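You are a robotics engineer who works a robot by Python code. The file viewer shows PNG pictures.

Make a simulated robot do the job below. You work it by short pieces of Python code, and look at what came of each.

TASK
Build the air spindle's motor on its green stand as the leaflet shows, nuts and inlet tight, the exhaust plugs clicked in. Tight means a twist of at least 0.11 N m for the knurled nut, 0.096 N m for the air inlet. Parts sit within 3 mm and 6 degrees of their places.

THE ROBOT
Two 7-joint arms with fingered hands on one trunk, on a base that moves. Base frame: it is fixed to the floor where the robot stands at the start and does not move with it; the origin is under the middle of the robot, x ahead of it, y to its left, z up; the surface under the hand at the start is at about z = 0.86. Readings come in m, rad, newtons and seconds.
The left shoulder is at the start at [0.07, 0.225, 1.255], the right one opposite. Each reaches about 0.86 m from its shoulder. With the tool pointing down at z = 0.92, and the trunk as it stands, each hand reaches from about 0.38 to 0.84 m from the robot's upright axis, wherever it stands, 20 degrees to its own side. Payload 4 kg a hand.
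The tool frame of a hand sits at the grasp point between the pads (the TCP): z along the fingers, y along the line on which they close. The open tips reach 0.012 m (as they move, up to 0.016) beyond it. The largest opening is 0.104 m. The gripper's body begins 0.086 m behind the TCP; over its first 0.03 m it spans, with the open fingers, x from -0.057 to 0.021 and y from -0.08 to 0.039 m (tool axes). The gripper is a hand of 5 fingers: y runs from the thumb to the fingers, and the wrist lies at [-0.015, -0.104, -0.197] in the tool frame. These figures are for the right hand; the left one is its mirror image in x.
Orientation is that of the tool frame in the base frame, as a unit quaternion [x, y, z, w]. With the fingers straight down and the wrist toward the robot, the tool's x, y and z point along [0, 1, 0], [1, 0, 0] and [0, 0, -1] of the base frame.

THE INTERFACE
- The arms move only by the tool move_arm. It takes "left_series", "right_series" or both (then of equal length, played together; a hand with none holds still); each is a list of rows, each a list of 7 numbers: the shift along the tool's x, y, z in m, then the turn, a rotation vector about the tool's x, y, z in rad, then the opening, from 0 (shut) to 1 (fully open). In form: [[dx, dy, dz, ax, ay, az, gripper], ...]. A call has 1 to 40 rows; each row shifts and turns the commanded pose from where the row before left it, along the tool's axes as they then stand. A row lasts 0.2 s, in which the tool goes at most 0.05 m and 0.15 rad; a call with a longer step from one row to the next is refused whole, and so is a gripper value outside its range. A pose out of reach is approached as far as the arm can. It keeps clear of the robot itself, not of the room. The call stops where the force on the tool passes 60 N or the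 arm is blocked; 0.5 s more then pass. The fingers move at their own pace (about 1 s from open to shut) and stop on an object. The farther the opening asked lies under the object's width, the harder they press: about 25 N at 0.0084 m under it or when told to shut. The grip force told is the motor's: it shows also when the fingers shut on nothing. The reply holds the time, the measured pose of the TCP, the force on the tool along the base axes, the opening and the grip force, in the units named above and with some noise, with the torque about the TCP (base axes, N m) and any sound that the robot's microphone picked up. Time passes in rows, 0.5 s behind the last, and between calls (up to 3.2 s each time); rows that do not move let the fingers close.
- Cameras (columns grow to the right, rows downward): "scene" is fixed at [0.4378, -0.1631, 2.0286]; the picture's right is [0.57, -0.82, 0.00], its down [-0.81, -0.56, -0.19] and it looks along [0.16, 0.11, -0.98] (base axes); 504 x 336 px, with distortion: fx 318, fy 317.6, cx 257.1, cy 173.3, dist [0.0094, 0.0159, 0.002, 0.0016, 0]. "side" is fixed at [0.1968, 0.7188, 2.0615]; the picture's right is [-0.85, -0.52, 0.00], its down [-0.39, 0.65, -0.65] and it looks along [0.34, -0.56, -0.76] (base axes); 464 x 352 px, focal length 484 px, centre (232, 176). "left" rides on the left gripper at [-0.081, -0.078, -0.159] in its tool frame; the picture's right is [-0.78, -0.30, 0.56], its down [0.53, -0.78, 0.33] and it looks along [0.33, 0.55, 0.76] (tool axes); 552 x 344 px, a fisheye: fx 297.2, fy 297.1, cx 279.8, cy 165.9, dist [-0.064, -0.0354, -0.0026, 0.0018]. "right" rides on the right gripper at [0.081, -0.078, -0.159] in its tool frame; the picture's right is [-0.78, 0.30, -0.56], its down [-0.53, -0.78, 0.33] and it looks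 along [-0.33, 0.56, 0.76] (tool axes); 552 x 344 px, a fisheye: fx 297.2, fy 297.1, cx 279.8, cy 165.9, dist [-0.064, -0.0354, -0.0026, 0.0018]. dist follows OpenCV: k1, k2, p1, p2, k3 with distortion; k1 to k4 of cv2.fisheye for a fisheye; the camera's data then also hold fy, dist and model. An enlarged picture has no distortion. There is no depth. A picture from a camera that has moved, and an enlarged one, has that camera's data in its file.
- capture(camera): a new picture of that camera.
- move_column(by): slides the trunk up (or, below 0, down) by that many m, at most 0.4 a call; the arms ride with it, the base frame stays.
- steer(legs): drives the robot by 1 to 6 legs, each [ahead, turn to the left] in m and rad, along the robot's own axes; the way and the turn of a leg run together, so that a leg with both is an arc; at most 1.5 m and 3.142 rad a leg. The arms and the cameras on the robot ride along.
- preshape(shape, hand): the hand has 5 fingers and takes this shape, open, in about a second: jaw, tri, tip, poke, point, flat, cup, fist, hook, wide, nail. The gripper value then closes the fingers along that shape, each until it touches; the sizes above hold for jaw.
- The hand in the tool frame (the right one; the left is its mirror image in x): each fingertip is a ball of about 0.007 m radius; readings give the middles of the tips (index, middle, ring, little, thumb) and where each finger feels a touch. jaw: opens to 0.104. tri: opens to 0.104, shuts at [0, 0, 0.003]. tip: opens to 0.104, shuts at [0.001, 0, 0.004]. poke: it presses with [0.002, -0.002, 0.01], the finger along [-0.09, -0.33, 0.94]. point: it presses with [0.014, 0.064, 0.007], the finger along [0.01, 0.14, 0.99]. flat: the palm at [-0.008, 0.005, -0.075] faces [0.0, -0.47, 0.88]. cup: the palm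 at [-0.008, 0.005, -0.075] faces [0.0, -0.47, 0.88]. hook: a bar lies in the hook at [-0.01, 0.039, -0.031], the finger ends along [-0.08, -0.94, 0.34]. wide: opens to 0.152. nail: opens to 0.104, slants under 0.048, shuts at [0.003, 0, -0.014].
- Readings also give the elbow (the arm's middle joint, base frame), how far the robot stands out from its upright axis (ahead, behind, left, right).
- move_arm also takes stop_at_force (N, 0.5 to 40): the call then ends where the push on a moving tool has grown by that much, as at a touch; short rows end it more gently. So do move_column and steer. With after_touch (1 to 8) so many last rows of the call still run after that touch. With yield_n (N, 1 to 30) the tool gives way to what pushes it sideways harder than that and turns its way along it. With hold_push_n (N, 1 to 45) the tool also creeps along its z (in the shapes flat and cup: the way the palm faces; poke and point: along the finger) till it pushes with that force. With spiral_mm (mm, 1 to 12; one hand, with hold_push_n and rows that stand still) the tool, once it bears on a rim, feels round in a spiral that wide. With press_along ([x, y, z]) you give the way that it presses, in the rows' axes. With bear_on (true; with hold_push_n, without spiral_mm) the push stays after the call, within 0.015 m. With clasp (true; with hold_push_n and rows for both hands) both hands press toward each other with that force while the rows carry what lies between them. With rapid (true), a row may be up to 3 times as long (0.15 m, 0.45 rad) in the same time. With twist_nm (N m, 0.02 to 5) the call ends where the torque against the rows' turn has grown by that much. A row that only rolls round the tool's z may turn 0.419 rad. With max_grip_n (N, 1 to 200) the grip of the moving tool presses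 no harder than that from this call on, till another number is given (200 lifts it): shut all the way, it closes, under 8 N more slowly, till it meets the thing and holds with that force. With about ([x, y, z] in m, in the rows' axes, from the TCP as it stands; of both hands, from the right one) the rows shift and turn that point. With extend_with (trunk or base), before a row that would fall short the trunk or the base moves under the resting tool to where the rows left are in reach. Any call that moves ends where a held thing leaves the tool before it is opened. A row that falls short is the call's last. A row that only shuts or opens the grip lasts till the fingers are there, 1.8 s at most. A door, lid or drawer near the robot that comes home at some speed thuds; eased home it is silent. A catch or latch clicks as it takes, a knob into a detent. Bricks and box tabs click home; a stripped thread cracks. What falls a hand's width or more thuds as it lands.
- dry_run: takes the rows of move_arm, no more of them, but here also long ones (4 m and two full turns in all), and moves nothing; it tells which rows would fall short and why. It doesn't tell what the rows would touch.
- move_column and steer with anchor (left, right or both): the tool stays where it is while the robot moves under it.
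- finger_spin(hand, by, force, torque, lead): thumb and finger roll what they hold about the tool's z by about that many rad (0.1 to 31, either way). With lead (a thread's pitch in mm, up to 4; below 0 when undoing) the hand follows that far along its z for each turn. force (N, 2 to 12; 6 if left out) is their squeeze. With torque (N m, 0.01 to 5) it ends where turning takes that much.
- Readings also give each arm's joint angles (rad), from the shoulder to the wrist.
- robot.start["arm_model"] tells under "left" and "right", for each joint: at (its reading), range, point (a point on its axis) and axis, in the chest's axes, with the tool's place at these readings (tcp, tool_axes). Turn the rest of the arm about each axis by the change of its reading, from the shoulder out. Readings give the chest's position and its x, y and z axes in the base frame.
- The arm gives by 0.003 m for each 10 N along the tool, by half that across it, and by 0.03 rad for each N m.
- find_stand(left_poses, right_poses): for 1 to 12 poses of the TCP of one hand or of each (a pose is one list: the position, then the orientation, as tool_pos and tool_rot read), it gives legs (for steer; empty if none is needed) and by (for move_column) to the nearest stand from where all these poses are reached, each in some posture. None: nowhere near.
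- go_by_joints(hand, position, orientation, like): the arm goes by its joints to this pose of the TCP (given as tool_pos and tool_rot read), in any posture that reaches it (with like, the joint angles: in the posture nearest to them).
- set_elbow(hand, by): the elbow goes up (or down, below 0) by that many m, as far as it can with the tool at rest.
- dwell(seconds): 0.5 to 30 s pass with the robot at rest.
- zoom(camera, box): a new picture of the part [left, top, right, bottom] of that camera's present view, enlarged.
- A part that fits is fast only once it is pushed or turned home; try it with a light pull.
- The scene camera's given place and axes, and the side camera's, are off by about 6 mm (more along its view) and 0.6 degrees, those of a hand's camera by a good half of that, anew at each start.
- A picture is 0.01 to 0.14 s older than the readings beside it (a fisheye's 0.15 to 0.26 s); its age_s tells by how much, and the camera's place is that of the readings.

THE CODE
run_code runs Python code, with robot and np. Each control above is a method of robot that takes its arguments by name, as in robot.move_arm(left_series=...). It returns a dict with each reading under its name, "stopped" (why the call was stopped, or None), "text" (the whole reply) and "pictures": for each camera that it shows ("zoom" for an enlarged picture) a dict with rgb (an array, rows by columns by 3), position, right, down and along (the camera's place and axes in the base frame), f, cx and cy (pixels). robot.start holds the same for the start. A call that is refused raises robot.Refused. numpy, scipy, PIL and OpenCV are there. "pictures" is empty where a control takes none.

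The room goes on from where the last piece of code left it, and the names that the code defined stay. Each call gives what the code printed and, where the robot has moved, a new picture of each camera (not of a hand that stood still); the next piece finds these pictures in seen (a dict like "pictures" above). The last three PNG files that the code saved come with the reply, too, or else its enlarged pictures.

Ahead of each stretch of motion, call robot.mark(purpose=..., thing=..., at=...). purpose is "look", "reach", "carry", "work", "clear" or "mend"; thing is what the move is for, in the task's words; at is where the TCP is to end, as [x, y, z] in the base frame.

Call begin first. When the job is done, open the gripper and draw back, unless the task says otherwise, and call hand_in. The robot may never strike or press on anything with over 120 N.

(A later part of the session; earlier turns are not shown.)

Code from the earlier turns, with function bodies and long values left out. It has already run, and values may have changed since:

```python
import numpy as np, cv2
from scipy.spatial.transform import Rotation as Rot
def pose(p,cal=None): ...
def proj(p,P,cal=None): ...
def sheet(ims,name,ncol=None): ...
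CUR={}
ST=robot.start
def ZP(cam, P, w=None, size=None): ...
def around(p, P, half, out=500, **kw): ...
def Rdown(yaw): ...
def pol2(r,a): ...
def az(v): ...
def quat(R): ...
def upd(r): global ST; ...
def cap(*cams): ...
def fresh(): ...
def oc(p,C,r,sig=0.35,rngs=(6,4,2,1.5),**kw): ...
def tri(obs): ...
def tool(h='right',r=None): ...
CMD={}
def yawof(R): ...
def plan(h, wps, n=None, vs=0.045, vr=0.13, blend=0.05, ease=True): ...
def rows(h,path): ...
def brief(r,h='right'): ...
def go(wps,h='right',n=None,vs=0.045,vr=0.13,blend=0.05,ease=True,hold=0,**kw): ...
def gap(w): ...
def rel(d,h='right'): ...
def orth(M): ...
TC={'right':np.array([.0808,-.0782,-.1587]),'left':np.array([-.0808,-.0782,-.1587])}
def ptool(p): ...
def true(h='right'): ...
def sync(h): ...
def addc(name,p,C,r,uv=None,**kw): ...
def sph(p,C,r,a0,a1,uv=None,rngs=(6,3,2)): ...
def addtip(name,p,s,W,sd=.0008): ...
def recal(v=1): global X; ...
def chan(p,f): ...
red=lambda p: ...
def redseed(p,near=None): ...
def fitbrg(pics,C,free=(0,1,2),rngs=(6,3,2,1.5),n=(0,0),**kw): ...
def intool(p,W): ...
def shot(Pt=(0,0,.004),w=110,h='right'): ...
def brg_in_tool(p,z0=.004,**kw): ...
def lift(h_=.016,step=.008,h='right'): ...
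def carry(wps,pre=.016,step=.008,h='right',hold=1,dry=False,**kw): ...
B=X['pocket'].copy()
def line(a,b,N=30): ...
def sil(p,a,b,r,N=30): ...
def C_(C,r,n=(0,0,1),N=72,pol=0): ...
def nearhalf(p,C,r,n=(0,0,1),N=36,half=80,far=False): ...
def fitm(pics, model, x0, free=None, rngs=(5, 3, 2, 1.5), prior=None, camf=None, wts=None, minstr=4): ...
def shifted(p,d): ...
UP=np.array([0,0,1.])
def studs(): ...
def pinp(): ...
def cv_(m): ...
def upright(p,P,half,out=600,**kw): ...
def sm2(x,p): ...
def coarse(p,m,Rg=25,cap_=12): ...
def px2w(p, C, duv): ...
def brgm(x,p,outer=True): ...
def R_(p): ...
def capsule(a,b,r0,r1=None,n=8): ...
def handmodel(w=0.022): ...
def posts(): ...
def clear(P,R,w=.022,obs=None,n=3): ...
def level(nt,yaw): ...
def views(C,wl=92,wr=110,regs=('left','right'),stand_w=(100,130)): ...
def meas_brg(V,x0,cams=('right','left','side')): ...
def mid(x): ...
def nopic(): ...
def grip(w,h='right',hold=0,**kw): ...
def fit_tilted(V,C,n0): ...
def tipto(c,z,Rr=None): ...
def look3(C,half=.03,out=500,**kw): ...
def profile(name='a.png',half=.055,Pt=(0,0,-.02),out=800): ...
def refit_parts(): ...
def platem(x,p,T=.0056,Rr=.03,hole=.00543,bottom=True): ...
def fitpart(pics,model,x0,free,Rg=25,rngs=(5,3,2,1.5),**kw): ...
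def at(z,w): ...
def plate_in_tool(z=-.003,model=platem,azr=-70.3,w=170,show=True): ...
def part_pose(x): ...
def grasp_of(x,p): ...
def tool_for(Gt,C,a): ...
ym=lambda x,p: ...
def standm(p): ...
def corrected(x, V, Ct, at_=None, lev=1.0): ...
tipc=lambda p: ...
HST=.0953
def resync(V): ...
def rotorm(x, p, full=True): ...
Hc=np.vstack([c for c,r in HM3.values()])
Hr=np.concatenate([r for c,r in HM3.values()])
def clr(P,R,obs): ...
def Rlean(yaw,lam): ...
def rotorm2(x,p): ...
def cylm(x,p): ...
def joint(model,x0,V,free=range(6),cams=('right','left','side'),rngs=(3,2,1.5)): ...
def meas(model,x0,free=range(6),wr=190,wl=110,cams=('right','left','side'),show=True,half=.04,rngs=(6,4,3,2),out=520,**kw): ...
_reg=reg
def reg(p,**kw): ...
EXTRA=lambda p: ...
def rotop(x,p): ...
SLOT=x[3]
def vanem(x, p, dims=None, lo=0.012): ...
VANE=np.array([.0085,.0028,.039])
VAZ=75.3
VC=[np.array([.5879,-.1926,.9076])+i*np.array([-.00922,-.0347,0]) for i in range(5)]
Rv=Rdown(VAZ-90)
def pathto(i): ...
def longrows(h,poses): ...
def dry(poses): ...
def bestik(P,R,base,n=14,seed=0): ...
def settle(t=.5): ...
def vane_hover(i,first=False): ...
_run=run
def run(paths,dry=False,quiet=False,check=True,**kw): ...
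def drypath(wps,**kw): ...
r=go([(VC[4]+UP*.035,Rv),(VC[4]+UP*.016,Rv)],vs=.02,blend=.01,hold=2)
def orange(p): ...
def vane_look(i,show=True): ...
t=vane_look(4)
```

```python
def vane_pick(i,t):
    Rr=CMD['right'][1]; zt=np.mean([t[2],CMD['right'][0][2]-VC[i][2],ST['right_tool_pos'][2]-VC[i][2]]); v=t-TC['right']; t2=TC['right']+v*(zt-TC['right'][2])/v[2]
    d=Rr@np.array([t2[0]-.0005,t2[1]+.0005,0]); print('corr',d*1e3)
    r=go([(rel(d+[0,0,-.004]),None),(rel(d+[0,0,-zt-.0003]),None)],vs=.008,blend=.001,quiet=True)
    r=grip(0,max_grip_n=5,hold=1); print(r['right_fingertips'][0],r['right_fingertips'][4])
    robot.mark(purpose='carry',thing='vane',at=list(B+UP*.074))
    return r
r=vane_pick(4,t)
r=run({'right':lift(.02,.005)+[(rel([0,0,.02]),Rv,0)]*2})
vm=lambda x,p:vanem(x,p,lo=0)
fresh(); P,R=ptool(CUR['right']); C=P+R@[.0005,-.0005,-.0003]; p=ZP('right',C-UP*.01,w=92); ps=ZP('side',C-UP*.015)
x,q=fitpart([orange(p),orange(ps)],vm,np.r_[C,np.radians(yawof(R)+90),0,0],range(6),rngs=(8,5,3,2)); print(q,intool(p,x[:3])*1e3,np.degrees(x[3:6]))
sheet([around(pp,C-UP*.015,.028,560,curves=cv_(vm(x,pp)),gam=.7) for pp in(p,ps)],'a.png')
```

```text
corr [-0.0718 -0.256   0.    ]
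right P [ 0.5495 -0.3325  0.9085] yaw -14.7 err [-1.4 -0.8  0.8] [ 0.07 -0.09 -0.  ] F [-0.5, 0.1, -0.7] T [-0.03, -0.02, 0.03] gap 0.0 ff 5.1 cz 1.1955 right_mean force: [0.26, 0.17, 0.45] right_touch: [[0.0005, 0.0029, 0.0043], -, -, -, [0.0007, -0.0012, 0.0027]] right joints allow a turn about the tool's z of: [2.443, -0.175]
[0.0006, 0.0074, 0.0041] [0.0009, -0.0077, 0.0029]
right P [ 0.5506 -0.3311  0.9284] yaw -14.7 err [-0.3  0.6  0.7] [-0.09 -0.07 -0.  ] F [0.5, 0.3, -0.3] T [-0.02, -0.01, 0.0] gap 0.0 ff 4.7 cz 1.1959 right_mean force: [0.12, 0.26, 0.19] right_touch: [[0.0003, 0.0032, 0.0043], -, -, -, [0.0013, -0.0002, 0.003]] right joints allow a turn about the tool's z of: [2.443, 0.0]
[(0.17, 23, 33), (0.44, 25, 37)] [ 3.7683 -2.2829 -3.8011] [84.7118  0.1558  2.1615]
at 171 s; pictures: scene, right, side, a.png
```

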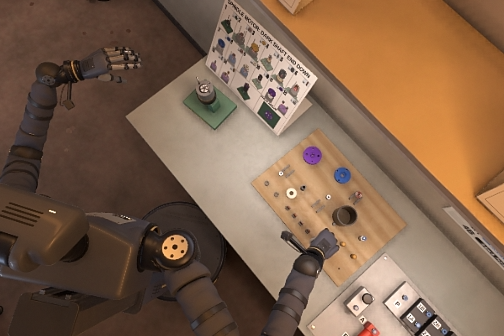

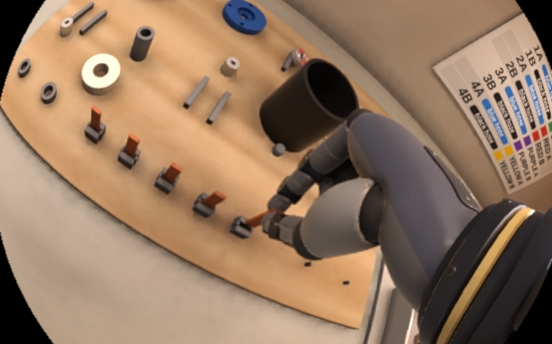

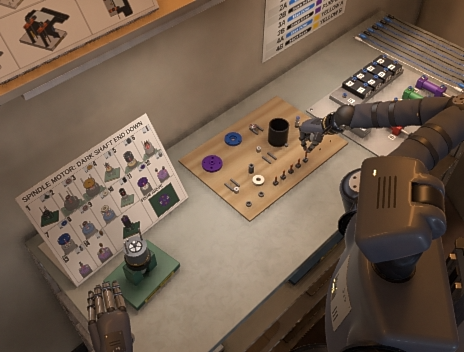

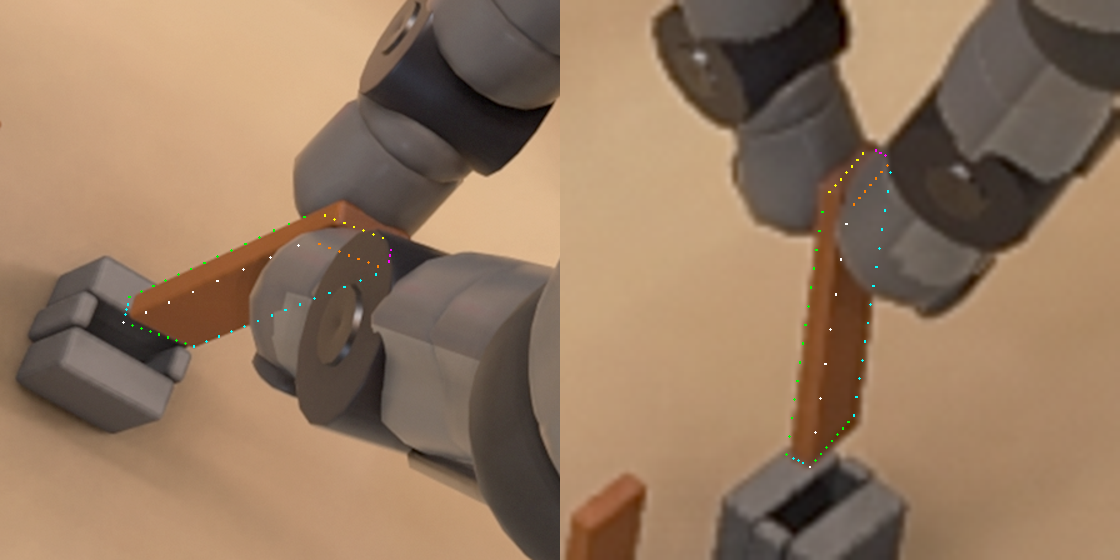

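```python
RV=.0106
def slot_target(a,h,Cr=None):   # vane top centre for slot azimuth a with its bottom h above the rotor top
    Cr=np.r_[B[:2]+[-.0001,-.0004],B[2]+.045] if Cr is None else Cr
    return Cr+pol2(RV,a)+UP*(VANE[2]+h)
def vane_carry(a):
    yaw=(np.degrees(a)+90+50)%180-50; Rt=Rdown(yaw); Pt=slot_target(a,.005)-Rt@np.array([.0005,.0013,-.0003])
    w_=[(rel([.01,.01,.04]),None),([.67,-.1,1.03],Rdown(-14+(yaw+14)*.3)),([.735,.19,1.112],Rt),(np.r_[Pt[:2],1.108],Rt),(Pt,Rt)]
    return carry(w_,pre=0,blend=.025,hold=2)
def occl(p,pts,P,R):
    t,_=pose(p); W=P+Hc@R.T; d=pts-t; L=np.linalg.norm(d,axis=1); d=d/L[:,None]; s=(W-t)@d.T   # spheres x pts
    dist=np.sqrt(np.maximum(((W-t)**2).sum(1)[:,None]-s**2,0))
    hid=((dist<Hr[:,None]+.0012)&(s<L[None,:]+.001)).any(0)
    for s0,h,rs in[(studs()[0],HST,.0025),(studs()[1],HST,.0025),(B,.065,.005)]:
        u=((s0[:2]-t[:2])@d[:,:2].T)/(d[:,:2]**2).sum(1); q=t+d*u[:,None]
        hid|=(np.linalg.norm(q[:,:2]-s0[:2],axis=1)<rs+.0004)&(u<L)&(q[:,2]<s0[2]+h+.002)
    return hid
def vane_curves(x,p):
    n=np.r_[x[4:6],1.];n/=np.linalg.norm(n); C=x[:3]; u=pol2(1,x[3]);u=u-n*(u@n);u/=np.linalg.norm(u);v=np.cross(n,u)
    W,T,L=VANE; t,_=pose(p); d=t-C; su,sv=p.get('sg') or (np.sign(d@u),np.sign(d@v)); b=.00012
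    cn=lambda a,bb,z:C+a*u*(W/2-b)+bb*v*(T/2-b)-n*z
    return [line(cn(su,-sv,.002),cn(su,-sv,L-.001),24),line(cn(-su,sv,.002),cn(-su,sv,L-.001),24),line(cn(-.8,-sv,0),cn(.8,-sv,0),7),line(cn(-su,-.5,0),cn(-su,.5,0),3),line(cn(-.8,sv,L),cn(.8,sv,L),8),line(cn(su,-.5,L),cn(su,.5,L),3)]
def fit_vane(V,x0,touch=None,zmin=None):
    P,R=ptool(V['right']); x=np.array(x0,float); pp=[orange(V[c]) for c in V]
    def mk(x):
        ms={}
        for p in pp:
            p['sg']=None; d=pose(p)[0]-x[:3]; p['sg']=(np.sign(d@pol2(1,x[3])),np.sign(d@pol2(1,x[3]+np.pi/2)))
            ms[p['cam']]=[~occl(p,c,P,R)&(c[:,2]>(zmin or 0)) for c in vane_curves(x,p)]
        return lambda x,p:[(c[m],False,0) for c,m in zip(vane_curves(x,p),ms[p['cam']]) if m.sum()>1]
    def pri(x):
        if touch is None: return np.zeros(1)
        n=np.r_[x[4:6],1.];n/=np.linalg.norm(n); c=R.T@(x[:3]-n*.004-P); return np.array([(c[1]-touch[1])/.0008,(c[0]-touch[0])/.002,(c[2]-.0037)/.002])
    m=mk(x); C0,e=tri([(p,*(proj(p,x[:3])+coarse(p,m(x,p),14 if p['cam']!='side' else 6,cap_=25))) for p in pp])
    if e.max()<1.2: x[:3]=C0
    for rg in((10,7),(5,3),(2,1.5)): x,q=fitm(pp,mk(x),x,rngs=rg,prior=pri,minstr=8)
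    return x,q,mk(x),pp
def vane_meas(a,h,show=True):
    global ROTC,SLOT
    V=views(slot_target(a,h)-UP*.028,wr=92,wl=92); P,R=ptool(V['right'])
    xr_,q0=fitm(list(V.values()),rotop,np.r_[ROTC,SLOT,0,0],free=(0,1,3),rngs=(4,3,2,1.5)); ROTC=xr_[:3]; SLOT=xr_[3]
    tc=np.mean([ST['right_touch'][0],ST['right_touch'][4]],0)
    x,q,m,pp=fit_vane(V,np.r_[P+R@[tc[0],tc[1],-.0003],np.radians(yawof(R)+90),0,0],tc,zmin=B[2]+.046)
    k=np.round((a-SLOT)/(2*np.pi/5)); aa=SLOT+k*2*np.pi/5; n=part_pose(x)[1][:,2]; bt=x[:3]-n*VANE[2]-ROTC
    print([i[0] for i in q0],'slot %.1f'%np.degrees(aa),'rotor',np.round((ROTC-B)*1e3,2),q,'bottom r,t,h',np.round(np.array([bt@pol2(1,aa),bt@pol2(1,aa+np.pi/2),bt[2]])*1e3,2),'daz %.1f'%((np.degrees(x[3]-aa)+90)%180-90),'tilt',np.round(np.degrees(x[4:6]),1),'top in tool',np.round(R.T@(x[:3]-P)*1e3,1))
    C=ROTC+pol2(.008,aa)+UP*.018
    if show: sheet([around(V['right'],C,.026,540,curves=cv_(m(x,pp[0])+rotop(xr_,V['right'])),gam=.6),upright(V['left'],C+UP*.005,.03,540,curves=cv_(m(x,pp[1])),gam=.55),around(V['side'],C,.03,540,curves=cv_(m(x,pp[2])),gam=.55)],'a.png')
    else: nopic()
    return x,V,aa
ROTC=B+[-.0001,-.0005,.045]
a=SLOT+3*2*np.pi/5
r=vane_carry(a)
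x,V,aa=vane_meas(a,.005)
```

```text
right P [0.7498 0.271  1.0552] yaw 12.1 err [-0.1 -0.6  1.6] [ 0.25 -0.06  0.14] F [0.3, 0.4, -0.3] T [0.0, -0.01, 0.02] gap 0.0 ff 5.4 cz 1.198 right_mean force: [-0.01, -0.25, -0.22] right_touch: [[-0.0002, 0.0035, 0.0036], -, -, -, [0.0006, -0.0004, 0.0039]] right joints allow a turn about the tool's z of: [2.094, -2.618]
[0.46, 0.28, 0.22] slot 282.2 rotor [-0.01 -0.63 45.  ] [(0.25, 26, 33), (0.23, 35, 41), (0.29, 39, 44)] bottom r,t,h [ 9.31 -2.56  5.62] daz 6.6 tilt [ 3.7 -0.2] top in tool [ 0.9  1.2 -2. ]
at 175 s; pictures: scene, right, side, a.png
```

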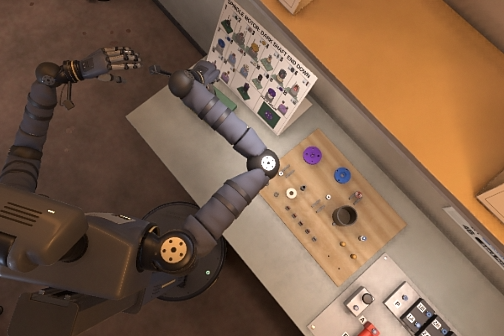

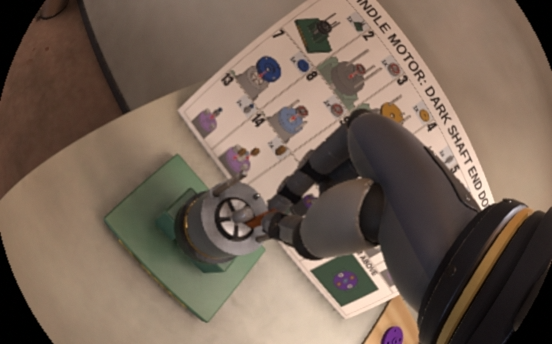

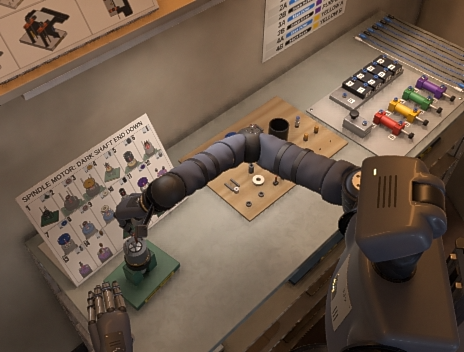

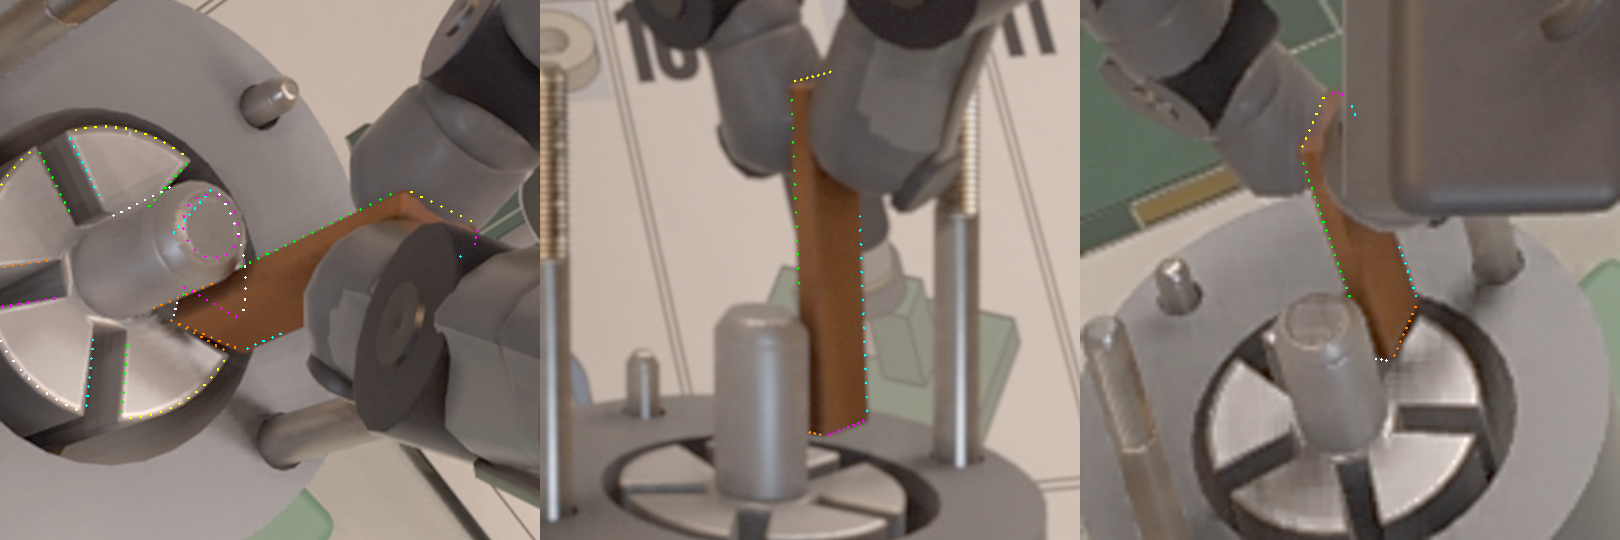

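```python
def vane_correct(x,V,aa,h,rr=.0113):
    at_=x[3]-((x[3]-aa+np.pi/2)%np.pi-np.pi/2)
    return corrected(x,V,ROTC+pol2(rr,aa)+UP*(VANE[2]+h),at_)
resync(V)
r=go([vane_correct(x,V,aa,.002)],n=3,hold=2)
def vane_meas(a,h,show=True,xprev=None):
    global ROTC,SLOT
    V=views(slot_target(a,h)-UP*.028,wr=92,wl=92); P,R=ptool(V['right'])
    xr_,q0=fitm(list(V.values()),rotop,np.r_[ROTC,SLOT,0,0],free=(0,1,3),rngs=(4,3,2,1.5)); ROTC=xr_[:3]; SLOT=xr_[3]
    tc=np.mean([ST['right_touch'][0],ST['right_touch'][4]],0)
    C=P+R@GV[0]; Rp=R@GV[1]; n=Rp[:,2]
    x,q,m,pp=fit_vane(V,np.r_[C,az(Rp[:,0]),n[:2]/n[2]],tc,zmin=B[2]+.046)
    k=np.round((a-SLOT)/(2*np.pi/5)); aa=SLOT+k*2*np.pi/5; n=part_pose(x)[1][:,2]; bt=x[:3]-n*VANE[2]-ROTC
    print([i[0] for i in q0],'slot %.1f'%np.degrees(aa),'rotor',np.round((ROTC-B)*1e3,2),q,'bottom r,t,h',np.round(np.array([bt@pol2(1,aa),bt@pol2(1,aa+np.pi/2),bt[2]])*1e3,2),'daz %.1f'%((np.degrees(x[3]-aa)+90)%180-90),'tilt',np.round(np.degrees(x[4:6]),1),'top in tool',np.round(R.T@(x[:3]-P)*1e3,1))
    C=ROTC+pol2(.008,aa)+UP*.018
    if show: sheet([around(V['right'],C,.026,480,curves=cv_(m(x,pp[0])+rotop(xr_,V['right'])),gam=.6),upright(V['left'],C+UP*.005,.03,480,curves=cv_(m(x,pp[1])),gam=.55),around(V['side'],C,.03,480,curves=cv_(m(x,pp[2])),gam=.55)],'a.png')
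    else: nopic()
    return x,V,aa
GV=grasp_of(x,V['right'])
x,V,aa=vane_meas(a,.002)
```

```text
right P [0.748  0.2704 1.0509] yaw 5.4 err [-2.4 -0.   2. ] [ 0.01  0.09 -0.13] F [0.7, -0.1, -0.1] T [0.02, -0.01, 0.0] gap 0.0 ff 5.0 cz 1.198 right_mean force: [0.04, -0.19, -0.02] right_touch: [[0.0007, 0.0039, 0.0048], -, -, -, [0.001, 0.0003, 0.0031]] right joints allow a turn about the tool's z of: [2.269, -2.793]
[0.4, 0.52, 0.23] slot 282.4 rotor [-0.05 -0.52 45.  ] [(0.13, 36, 43), (0.4, 37, 41), (0.55, 3, 5)] bottom r,t,h [11.73 -1.29  2.23] daz -1.1 tilt [-0.1  0.4] top in tool [ 1.5  0.6 -2.7]
at 176 s; pictures: scene, right, side, a.png
```

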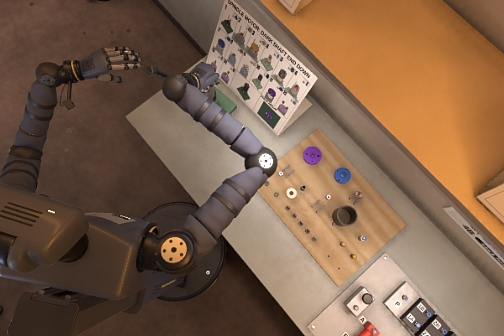

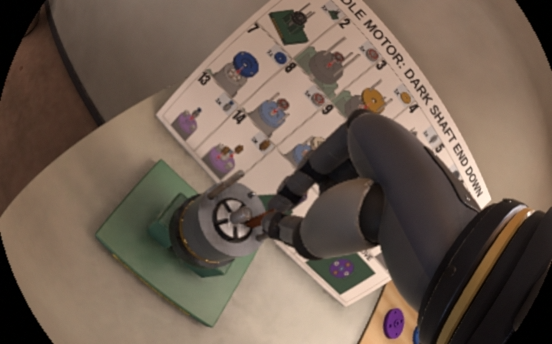

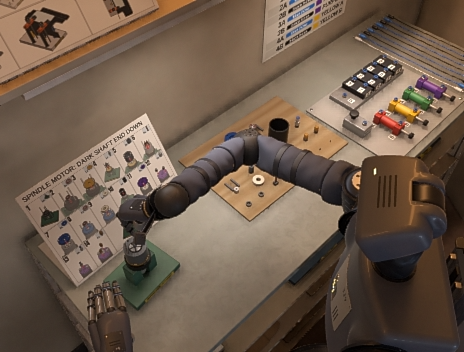

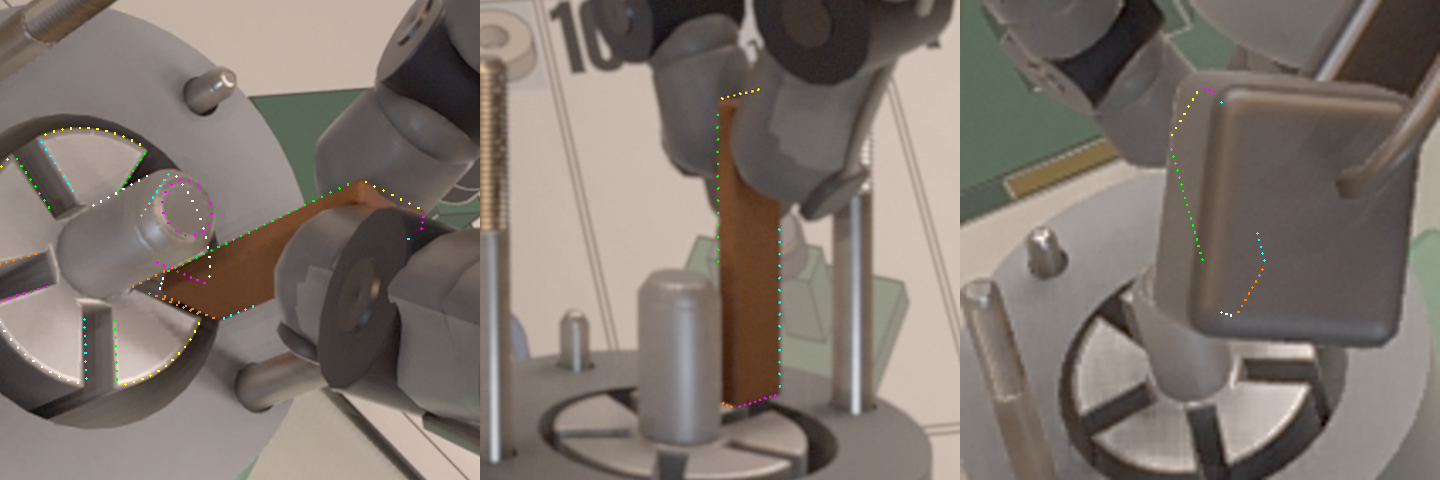

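```python
resync(V); GV=grasp_of(x,V['right'])
r=go([vane_correct(x,V,aa,.0012)],n=1,hold=2)
x,V,aa=vane_meas(a,.0012)
```

```text
right P [0.7505 0.2702 1.0496] yaw 6.4 err [-0.6  0.2  2.2] [ 0.16  0.15 -0.2 ] F [0.1, -0.6, -0.2] T [0.01, -0.02, 0.05] gap 0.0 ff 5.4 cz 1.1982 right_mean force: [-0.38, 0.25, 0.1] right_touch: [[0.001, 0.0023, 0.0043], -, -, -, [0.0015, -0.0002, 0.0029]] right joints allow a turn about the tool's z of: [2.269, -2.793]
[0.37, 0.52, 0.22] slot 282.3 rotor [-0.04 -0.55 45.  ] [(0.07, 23, 25), (0.31, 25, 30), (1.01, 2, 7)] bottom r,t,h [11.79  0.57  0.98] daz -1.5 tilt [-1.6  1. ] top in tool [ 1.3  0.6 -2.6]
at 177 s; pictures: scene, side, a.png
```

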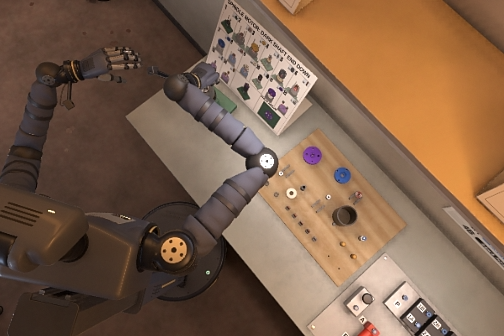

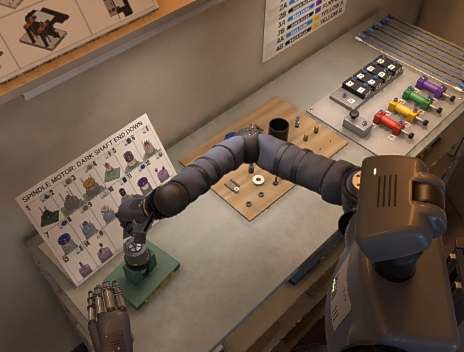

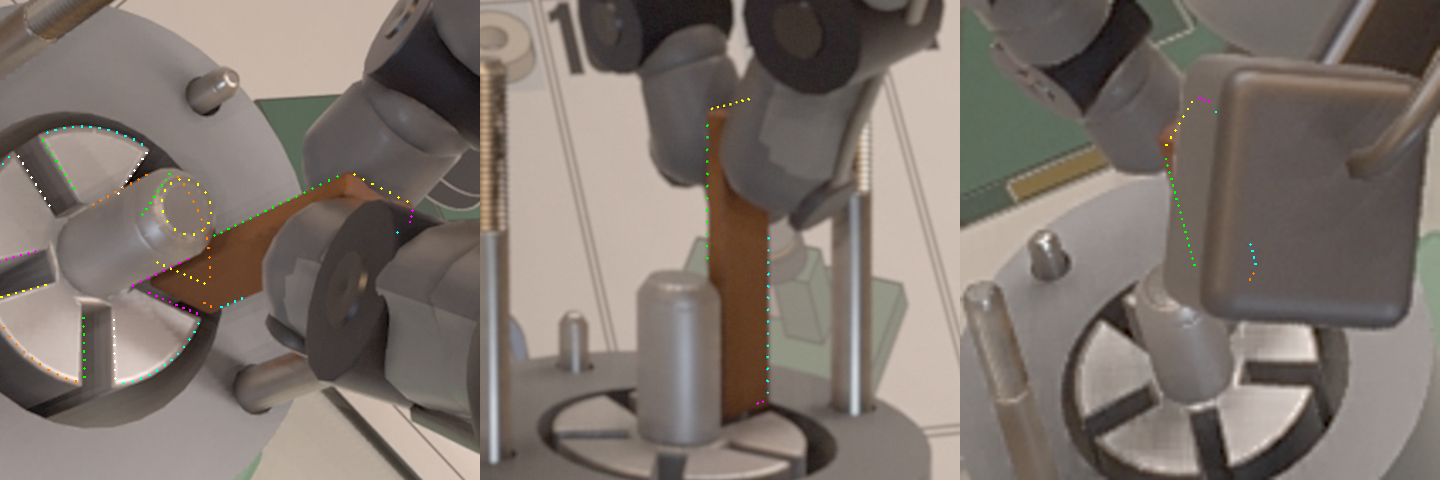

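```python
def pred(V):
    P,R=ptool(V['right']); C=P+R@GV[0]; Rp=R@GV[1]; n=Rp[:,2]; x=np.r_[C,az(Rp[:,0]),n[:2]/n[2]]; bt=C-n*VANE[2]-ROTC
    print('pred bottom r,t,h',np.round(np.array([bt@pol2(1,aa),bt@pol2(1,aa+np.pi/2),bt[2]])*1e3,2)); return x
xp=pred(V); resync(V)
Pc,Rc=vane_correct(xp,V,aa,.0005)
r=go([(Pc,Rc),(Pc-UP*.0115,Rc)],vs=.002,blend=.0002,ease=False,stop_at_force=2.5,hold=1)
V=look3(ROTC+pol2(.008,aa)+UP*.014,half=.028,out=480); xp=pred(V)
```

```text
pred bottom r,t,h [10.64 -0.47  1.08]
right P [0.7512 0.2693 1.0371] yaw 6.5 err [ 0.1 -0.7  1.9] [ 0.29  0.27 -0.06] F [0.2, 0.1, -0.4] T [0.04, 0.03, -0.01] gap 0.0 ff 5.2 cz 1.1982 right_touch: [[0.0004, 0.0022, 0.0043], -, -, -, [0.0011, -0.0003, 0.0027]] right joints allow a turn about the tool's z of: [2.269, -2.793]
pred bottom r,t,h [ 12.18   0.27 -10.33]
at 179 s; pictures: scene, right, side, a.png
```

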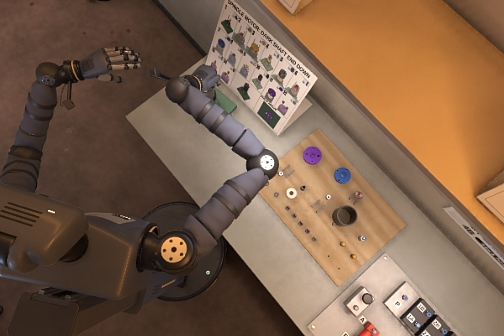

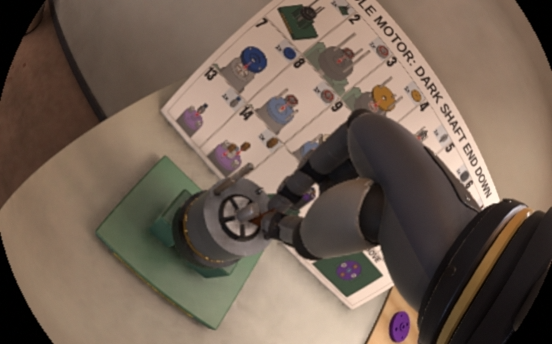

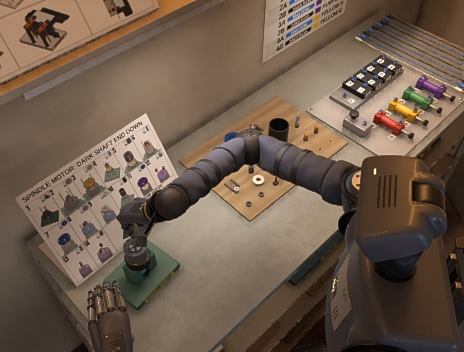

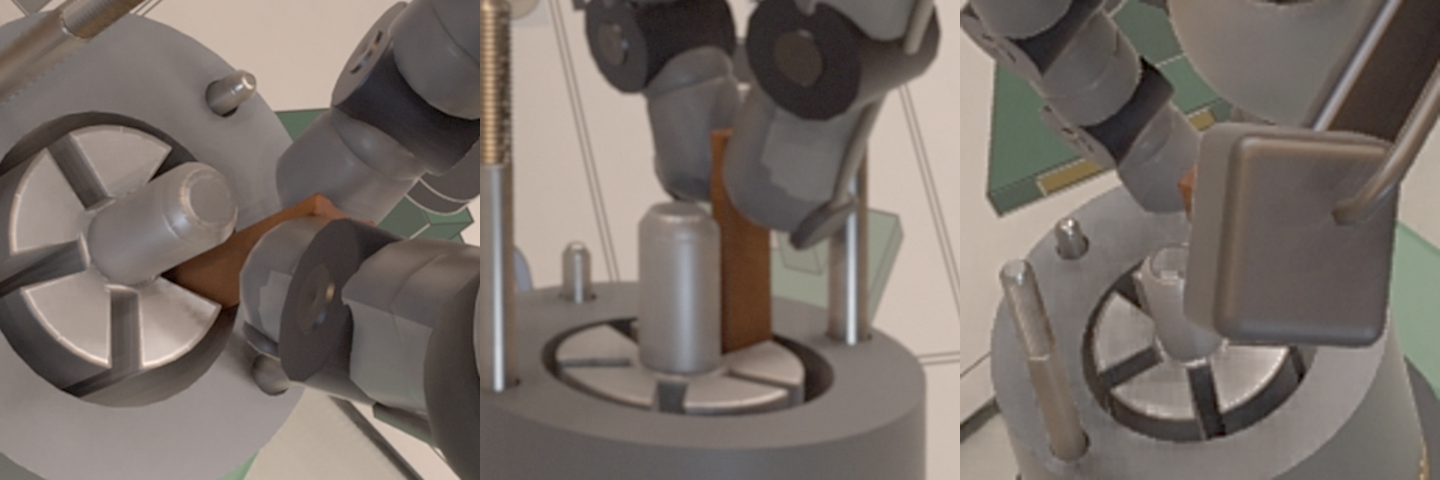

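```python
r=go([(rel(pol2(-.0014,aa)),None)],hold=1,quiet=True)
robot.mark(purpose='clear',thing='vane',at=list(rel([0,0,.04])))
r=grip(.009,hold=1)
r=go([(rel([0,0,.042]),None,gap(.013))],vs=.02,hold=1)
def rotor_look(out=480):
    global ROTC,SLOT
    V=views(B+UP*.047,wr=92,wl=92); xr_,q0=fitm(list(V.values()),rotop,np.r_[ROTC,SLOT,0,0],free=(0,1,3),rngs=(5,3,2,1.5)); ROTC=xr_[:3]; SLOT=xr_[3]
    print(q0,'slots',np.round(np.sort((np.degrees(SLOT)+72*np.arange(5))%360),1),(ROTC-B)*1e3)
    C=B+UP*.047; sheet([around(V['right'],C,.024,out,gam=.6),upright(V['left'],C,.024,out,gam=.55),around(V['side'],C,.024,out,gam=.55)],'a.png'); return V
V=rotor_look()
```

```text
right P [0.7505 0.2709 1.0365] yaw 6.5 err [-0.3 -0.5  1.3] [ 0.29  0.27 -0.06] F [-0.1, 0.3, 0.9] T [0.0, 0.0, -0.01] gap 0.0101 ff 0.0 cz 1.1982 right_mean force: [-0.02, -0.03, 0.01] right joints allow a turn about the tool's z of: [2.269, -2.793]
right P [0.7515 0.2721 1.0775] yaw 6.5 err [0.7 0.7 0.3] [ 0.21  0.18 -0.07] F [0.7, -0.3, 0.0] T [0.0, 0.0, 0.0] gap 0.0126 ff 0.1 cz 1.1982 right joints allow a turn about the tool's z of: [2.094, -2.793]
[(0.52, 81, 126), (0.5, 84, 129), (0.31, 148, 156)] slots [ 66.3 138.3 210.3 282.3 354.3] [-0.0816 -0.5032 45.    ]
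at 182 s; pictures: scene, right, side, a.png
```

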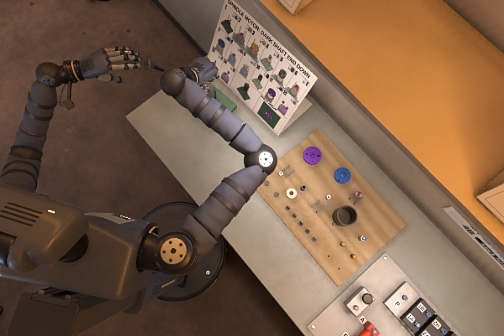

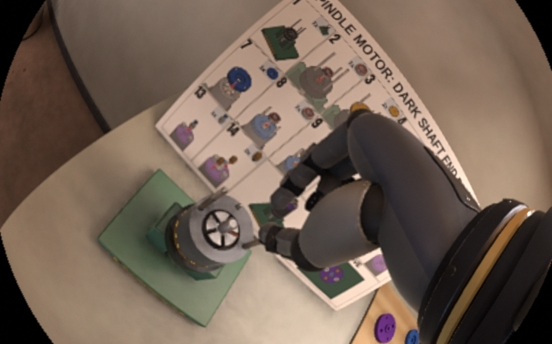

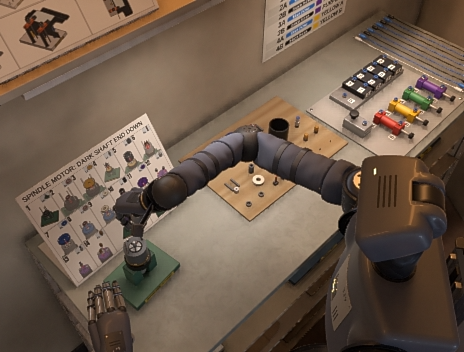

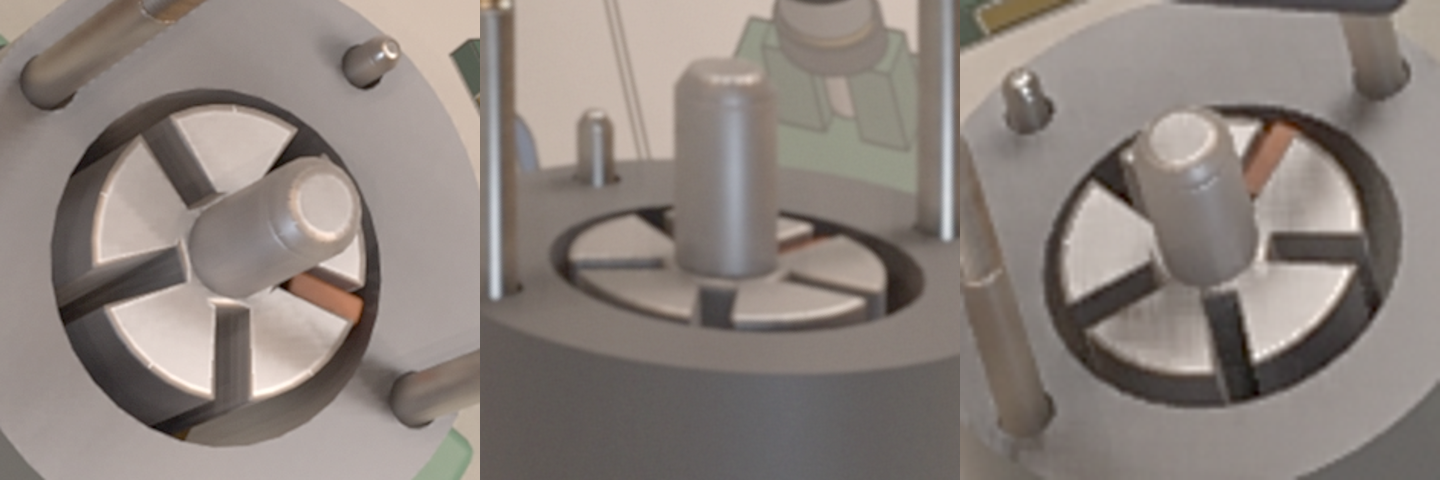

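```python
import inspect
def to_vane(i):
    robot.mark(purpose='reach',thing='vane',at=list(VC[i]))
    w_=[([.735,.19,1.075],Rdown(-8),gap(.013)),([.68,-.08,1.0],Rv),(VC[i]+[.012,0.012,.05],Rv),(VC[i]+UP*.016,Rv)]
    return go(w_,blend=.04,hold=2)
def vane_carry(a):
    yaw=(np.degrees(a)+90+50)%180-50
    Pt,Rt=tool_for(GV,ROTC+pol2(.0113,a)+UP*(VANE[2]+.004),np.radians(yaw+90))
    print('clearance',clr(Pt-UP*.014,Rt,[(studs()[0],HST,.0025),(studs()[1],HST,.0025)])*1e3,yawof(Rt))
    w_=[(rel([.005,.005,.03]),None),([.67,-.1,1.03],Rdown(-14+(yaw+14)*.3)),([.735,.19,1.112],Rt),(np.r_[Pt[:2],1.108],Rt),(Pt,Rt)]
    return carry(w_,pre=.016,step=.006,blend=.025,hold=2)
def vane_meas(a,h,show=True):
    global ROTC,SLOT
    V=views(slot_target(a,h)-UP*.028,wr=92,wl=92); P,R=ptool(V['right'])
    xr_,q0=fitm(list(V.values()),rotop,np.r_[ROTC,SLOT,0,0],free=(0,1,3),rngs=(4,3,2,1.5)); ROTC=xr_[:3]; SLOT=xr_[3]
    tc=np.mean([ST['right_touch'][0],ST['right_touch'][4]],0)
    C=P+R@GV[0]; Rp=R@GV[1]; n=Rp[:,2]
    t,_=pose(V['side']); d=(C-UP*.03-t);d/=np.linalg.norm(d); cc=pose(V['right'])[0]-t; blocked=np.linalg.norm(cc-d*(cc@d))<.02
    Vv={c:V[c] for c in V if not(c=='side' and blocked)}
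    x,q,m,pp=fit_vane(Vv,np.r_[C,az(Rp[:,0]),n[:2]/n[2]],tc,zmin=B[2]+(.046 if h<0 else .04))
    k=np.round((a-SLOT)/(2*np.pi/5)); aa=SLOT+k*2*np.pi/5; n=part_pose(x)[1][:,2]; bt=x[:3]-n*VANE[2]-ROTC
    print([i[0] for i in q0],'slot %.1f'%np.degrees(aa),'rotor',np.round((ROTC-B)*1e3,2),q,'bottom r,t,h',np.round(np.array([bt@pol2(1,aa),bt@pol2(1,aa+np.pi/2),bt[2]])*1e3,2),'daz %.1f'%((np.degrees(x[3]-aa)+90)%180-90),'tilt',np.round(np.degrees(x[4:6]),1),'top in tool',np.round(R.T@(x[:3]-P)*1e3,1))
    C=ROTC+pol2(.008,aa)+UP*.018
    if show: sheet([around(V['right'],C,.026,480,curves=cv_(m(x,pp[0])+rotop(xr_,V['right'])),gam=.6),upright(V['left'],C+UP*.005,.03,480,curves=cv_(m(x,pp[1])),gam=.55),around(V['side'],C,.03,480,curves=[] if blocked else cv_(m(x,pp[2])),gam=.55)],'a.png')
    else: nopic()
    return x,V,aa
resync(V)
r=to_vane(3); t=vane_look(3,show=False)
assert abs(t[0]-.0005)<.003 and abs(t[1]+.0005)<.003
r=vane_pick(3,t); assert r['right_touch'][0] is not None and r['right_touch'][4] is not None
a=SLOT; r=vane_carry(a)
x,V,aa=vane_meas(a,.004)
```

```text
right P [ 0.5601 -0.2964  0.9286] yaw -14.7 err [-0.1  0.3  5. ] [ 0.05 -0.25 -0.  ] F [0.1, -0.1, 0.6] T [0.02, 0.0, 0.0] gap 0.0126 ff 0.0 cz 1.1987 right_mean force: [0.02, 0.23, -0.54] right joints allow a turn about the tool's z of: [2.269, -0.175]
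[(0.13, 34, 39)] in tool [ 0.4046 -1.7422 20.1306] az 77.5396405609464
corr [-1.5513  0.8136  0.    ]
right P [ 0.5605 -0.2973  0.9082] yaw -14.7 err [ 1.8 -1.4  3.9] [ 0.05 -0.25 -0.  ] F [-1.1, -0.6, 1.3] T [0.01, 0.01, 0.02] gap 0.0 ff 5.4 cz 1.1987 right_mean force: [0.12, -0.06, 0.14] right_touch: [[0.0018, 0.002, 0.0051], -, -, -, [0.0002, -0.001, 0.0035]] right joints allow a turn about the tool's z of: [2.269, -0.175]
[0.0009, 0.0072, 0.0051] [-0.0003, -0.0064, 0.0038]
clearance 3.55667517884341 -29.536646304562566
right P [0.7525 0.2894 1.0536] yaw -29.6 err [ 0.2 -2.5  3.4] [ 0.04 -0.01 -0.03] F [0.0, 0.3, 0.1] T [0.01, -0.03, -0.02] gap 0.0 ff 5.0 cz 1.1943 right_mean force: [0.27, -0.34, -0.18] right_touch: [[0.0023, 0.0026, 0.0038], -, -, -, [0.0008, -0.0012, 0.0035]] right joints allow a turn about the tool's z of: [1.222, -3.316]
[0.56, 0.51, 0.26] slot 66.8 rotor [ 0.06 -0.48 45.  ] [(0.2, 16, 18), (0.24, 41, 41), (0.75, 3, 8)] bottom r,t,h [ 9.64 -0.43  3.99] daz -2.3 tilt [ 0.8 -0.5] top in tool [ 2.2  0.4 -1.6]
at 194 s; pictures: scene, right, side, a.png
```

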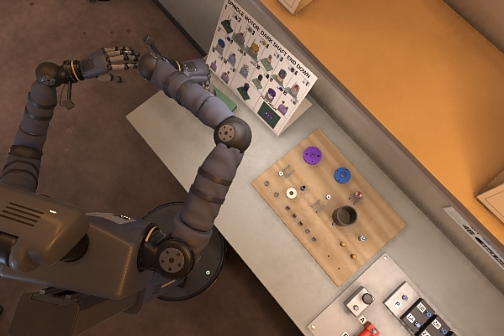

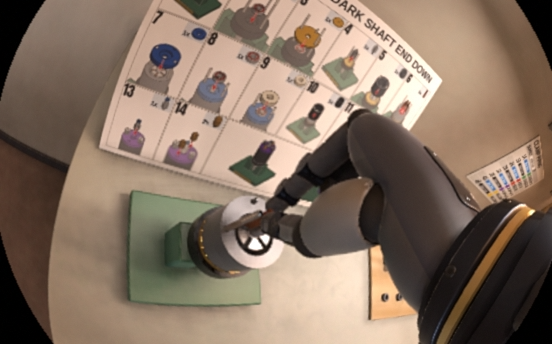

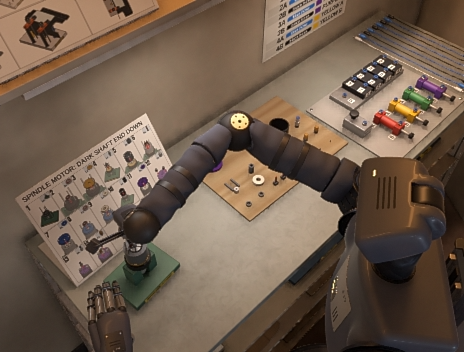

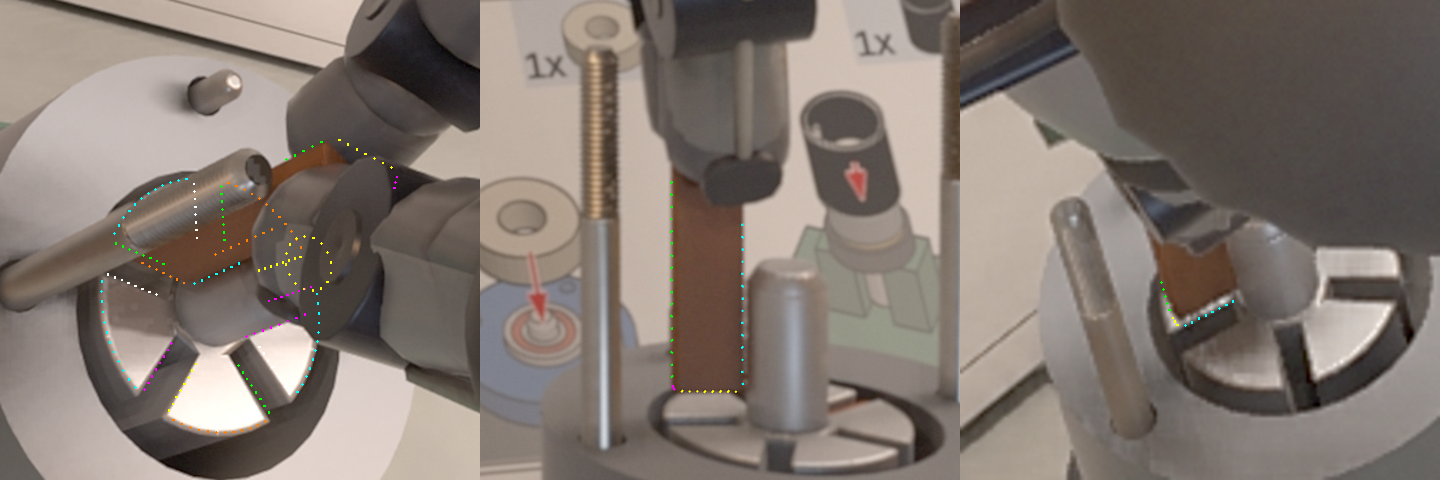

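```python
def orange(p): 
    q=chan(p,lambda r,g,b:450*(r-.5*g-.5*b)/(r+.5*g+.5*b+25)); q['red']=1; return q
P,R=ptool(V['right']); tc=np.mean([ST['right_touch'][0],ST['right_touch'][4]],0)
res=[]
for dt in(-.0015,0,.0015):
    x0=x.copy(); x0[:3]+=pol2(dt,aa+np.pi/2)
    xx,q,m,pp=fit_vane(V,x0,tc,zmin=B[2]+.04); n=part_pose(xx)[1][:,2]; bt=xx[:3]-n*VANE[2]-ROTC
    print(q,np.round(np.array([bt@pol2(1,aa),bt@pol2(1,aa+np.pi/2),bt[2]])*1e3,2),'daz %.1f'%((np.degrees(xx[3]-aa)+90)%180-90),np.round(np.degrees(xx[4:6]),1)); res.append((sum(i[1] for i in q),xx))
xx=max(res,key=lambda a:a[0])[1]
C=ROTC+pol2(.01,aa)+UP*.018
sheet([around(p,C,.024,520,curves=vane_curves(xx,p),gam=.8) for p in pp],'a.png')
```

```text
[(0.23, 15, 18), (0.26, 41, 41), (0.78, 3, 8)] [ 9.65 -0.4   4.02] daz -2.5 [ 0.9 -0.7]
[(0.27, 14, 17), (0.25, 41, 41), (0.78, 3, 8)] [ 9.65 -0.4   4.01] daz -2.3 [ 0.9 -0.8]
[(0.22, 15, 18), (0.26, 41, 41), (0.78, 3, 8)] [ 9.65 -0.4   4.02] daz -2.6 [ 0.8 -0.7]
at 194 s; pictures: a.png
```

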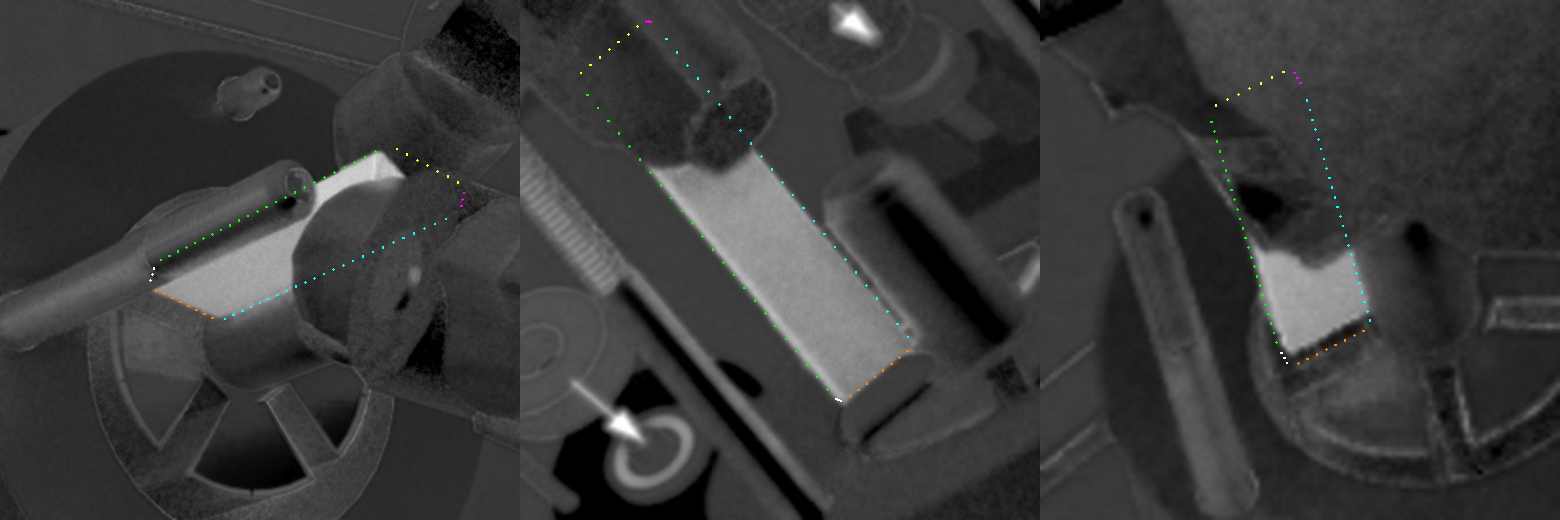

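```python
r=settle(); brief(r); VANE[2]=.0386
x,V,aa=vane_meas(a,.004)
C=ROTC+pol2(.01,aa)+UP*.018
sheet([around(orange(p),C,.024,520,curves=vane_curves(x,p)+cv_(rotorm(np.r_[ROTC,SLOT,0,0],p,False)),gam=.8) for p in V.values()],'a.png')
```

```text
right P [0.7524 0.2895 1.0536] yaw -29.6 err [ 0.1 -2.4  3.4] [ 0.04 -0.01 -0.03] F [0.4, 0.1, -0.1] T [-0.02, 0.03, -0.04] gap 0.0 ff 5.1 cz 1.1943 right_mean force: [-0.21, -0.07, 0.14] right_touch: [[0.0014, 0.0017, 0.0042], -, -, -, [0.0003, -0.0002, 0.0049]]
[0.5, 0.5, 0.32] slot 66.8 rotor [ 0.02 -0.43 45.  ] [(0.27, 15, 18), (0.32, 39, 40), (0.61, 7, 11)] bottom r,t,h [ 9.39 -0.96  3.98] daz -2.7 tilt [ 0.9 -0.7] top in tool [ 2.   0.6 -1.1]
at 194 s; pictures: scene, side, a.png
```

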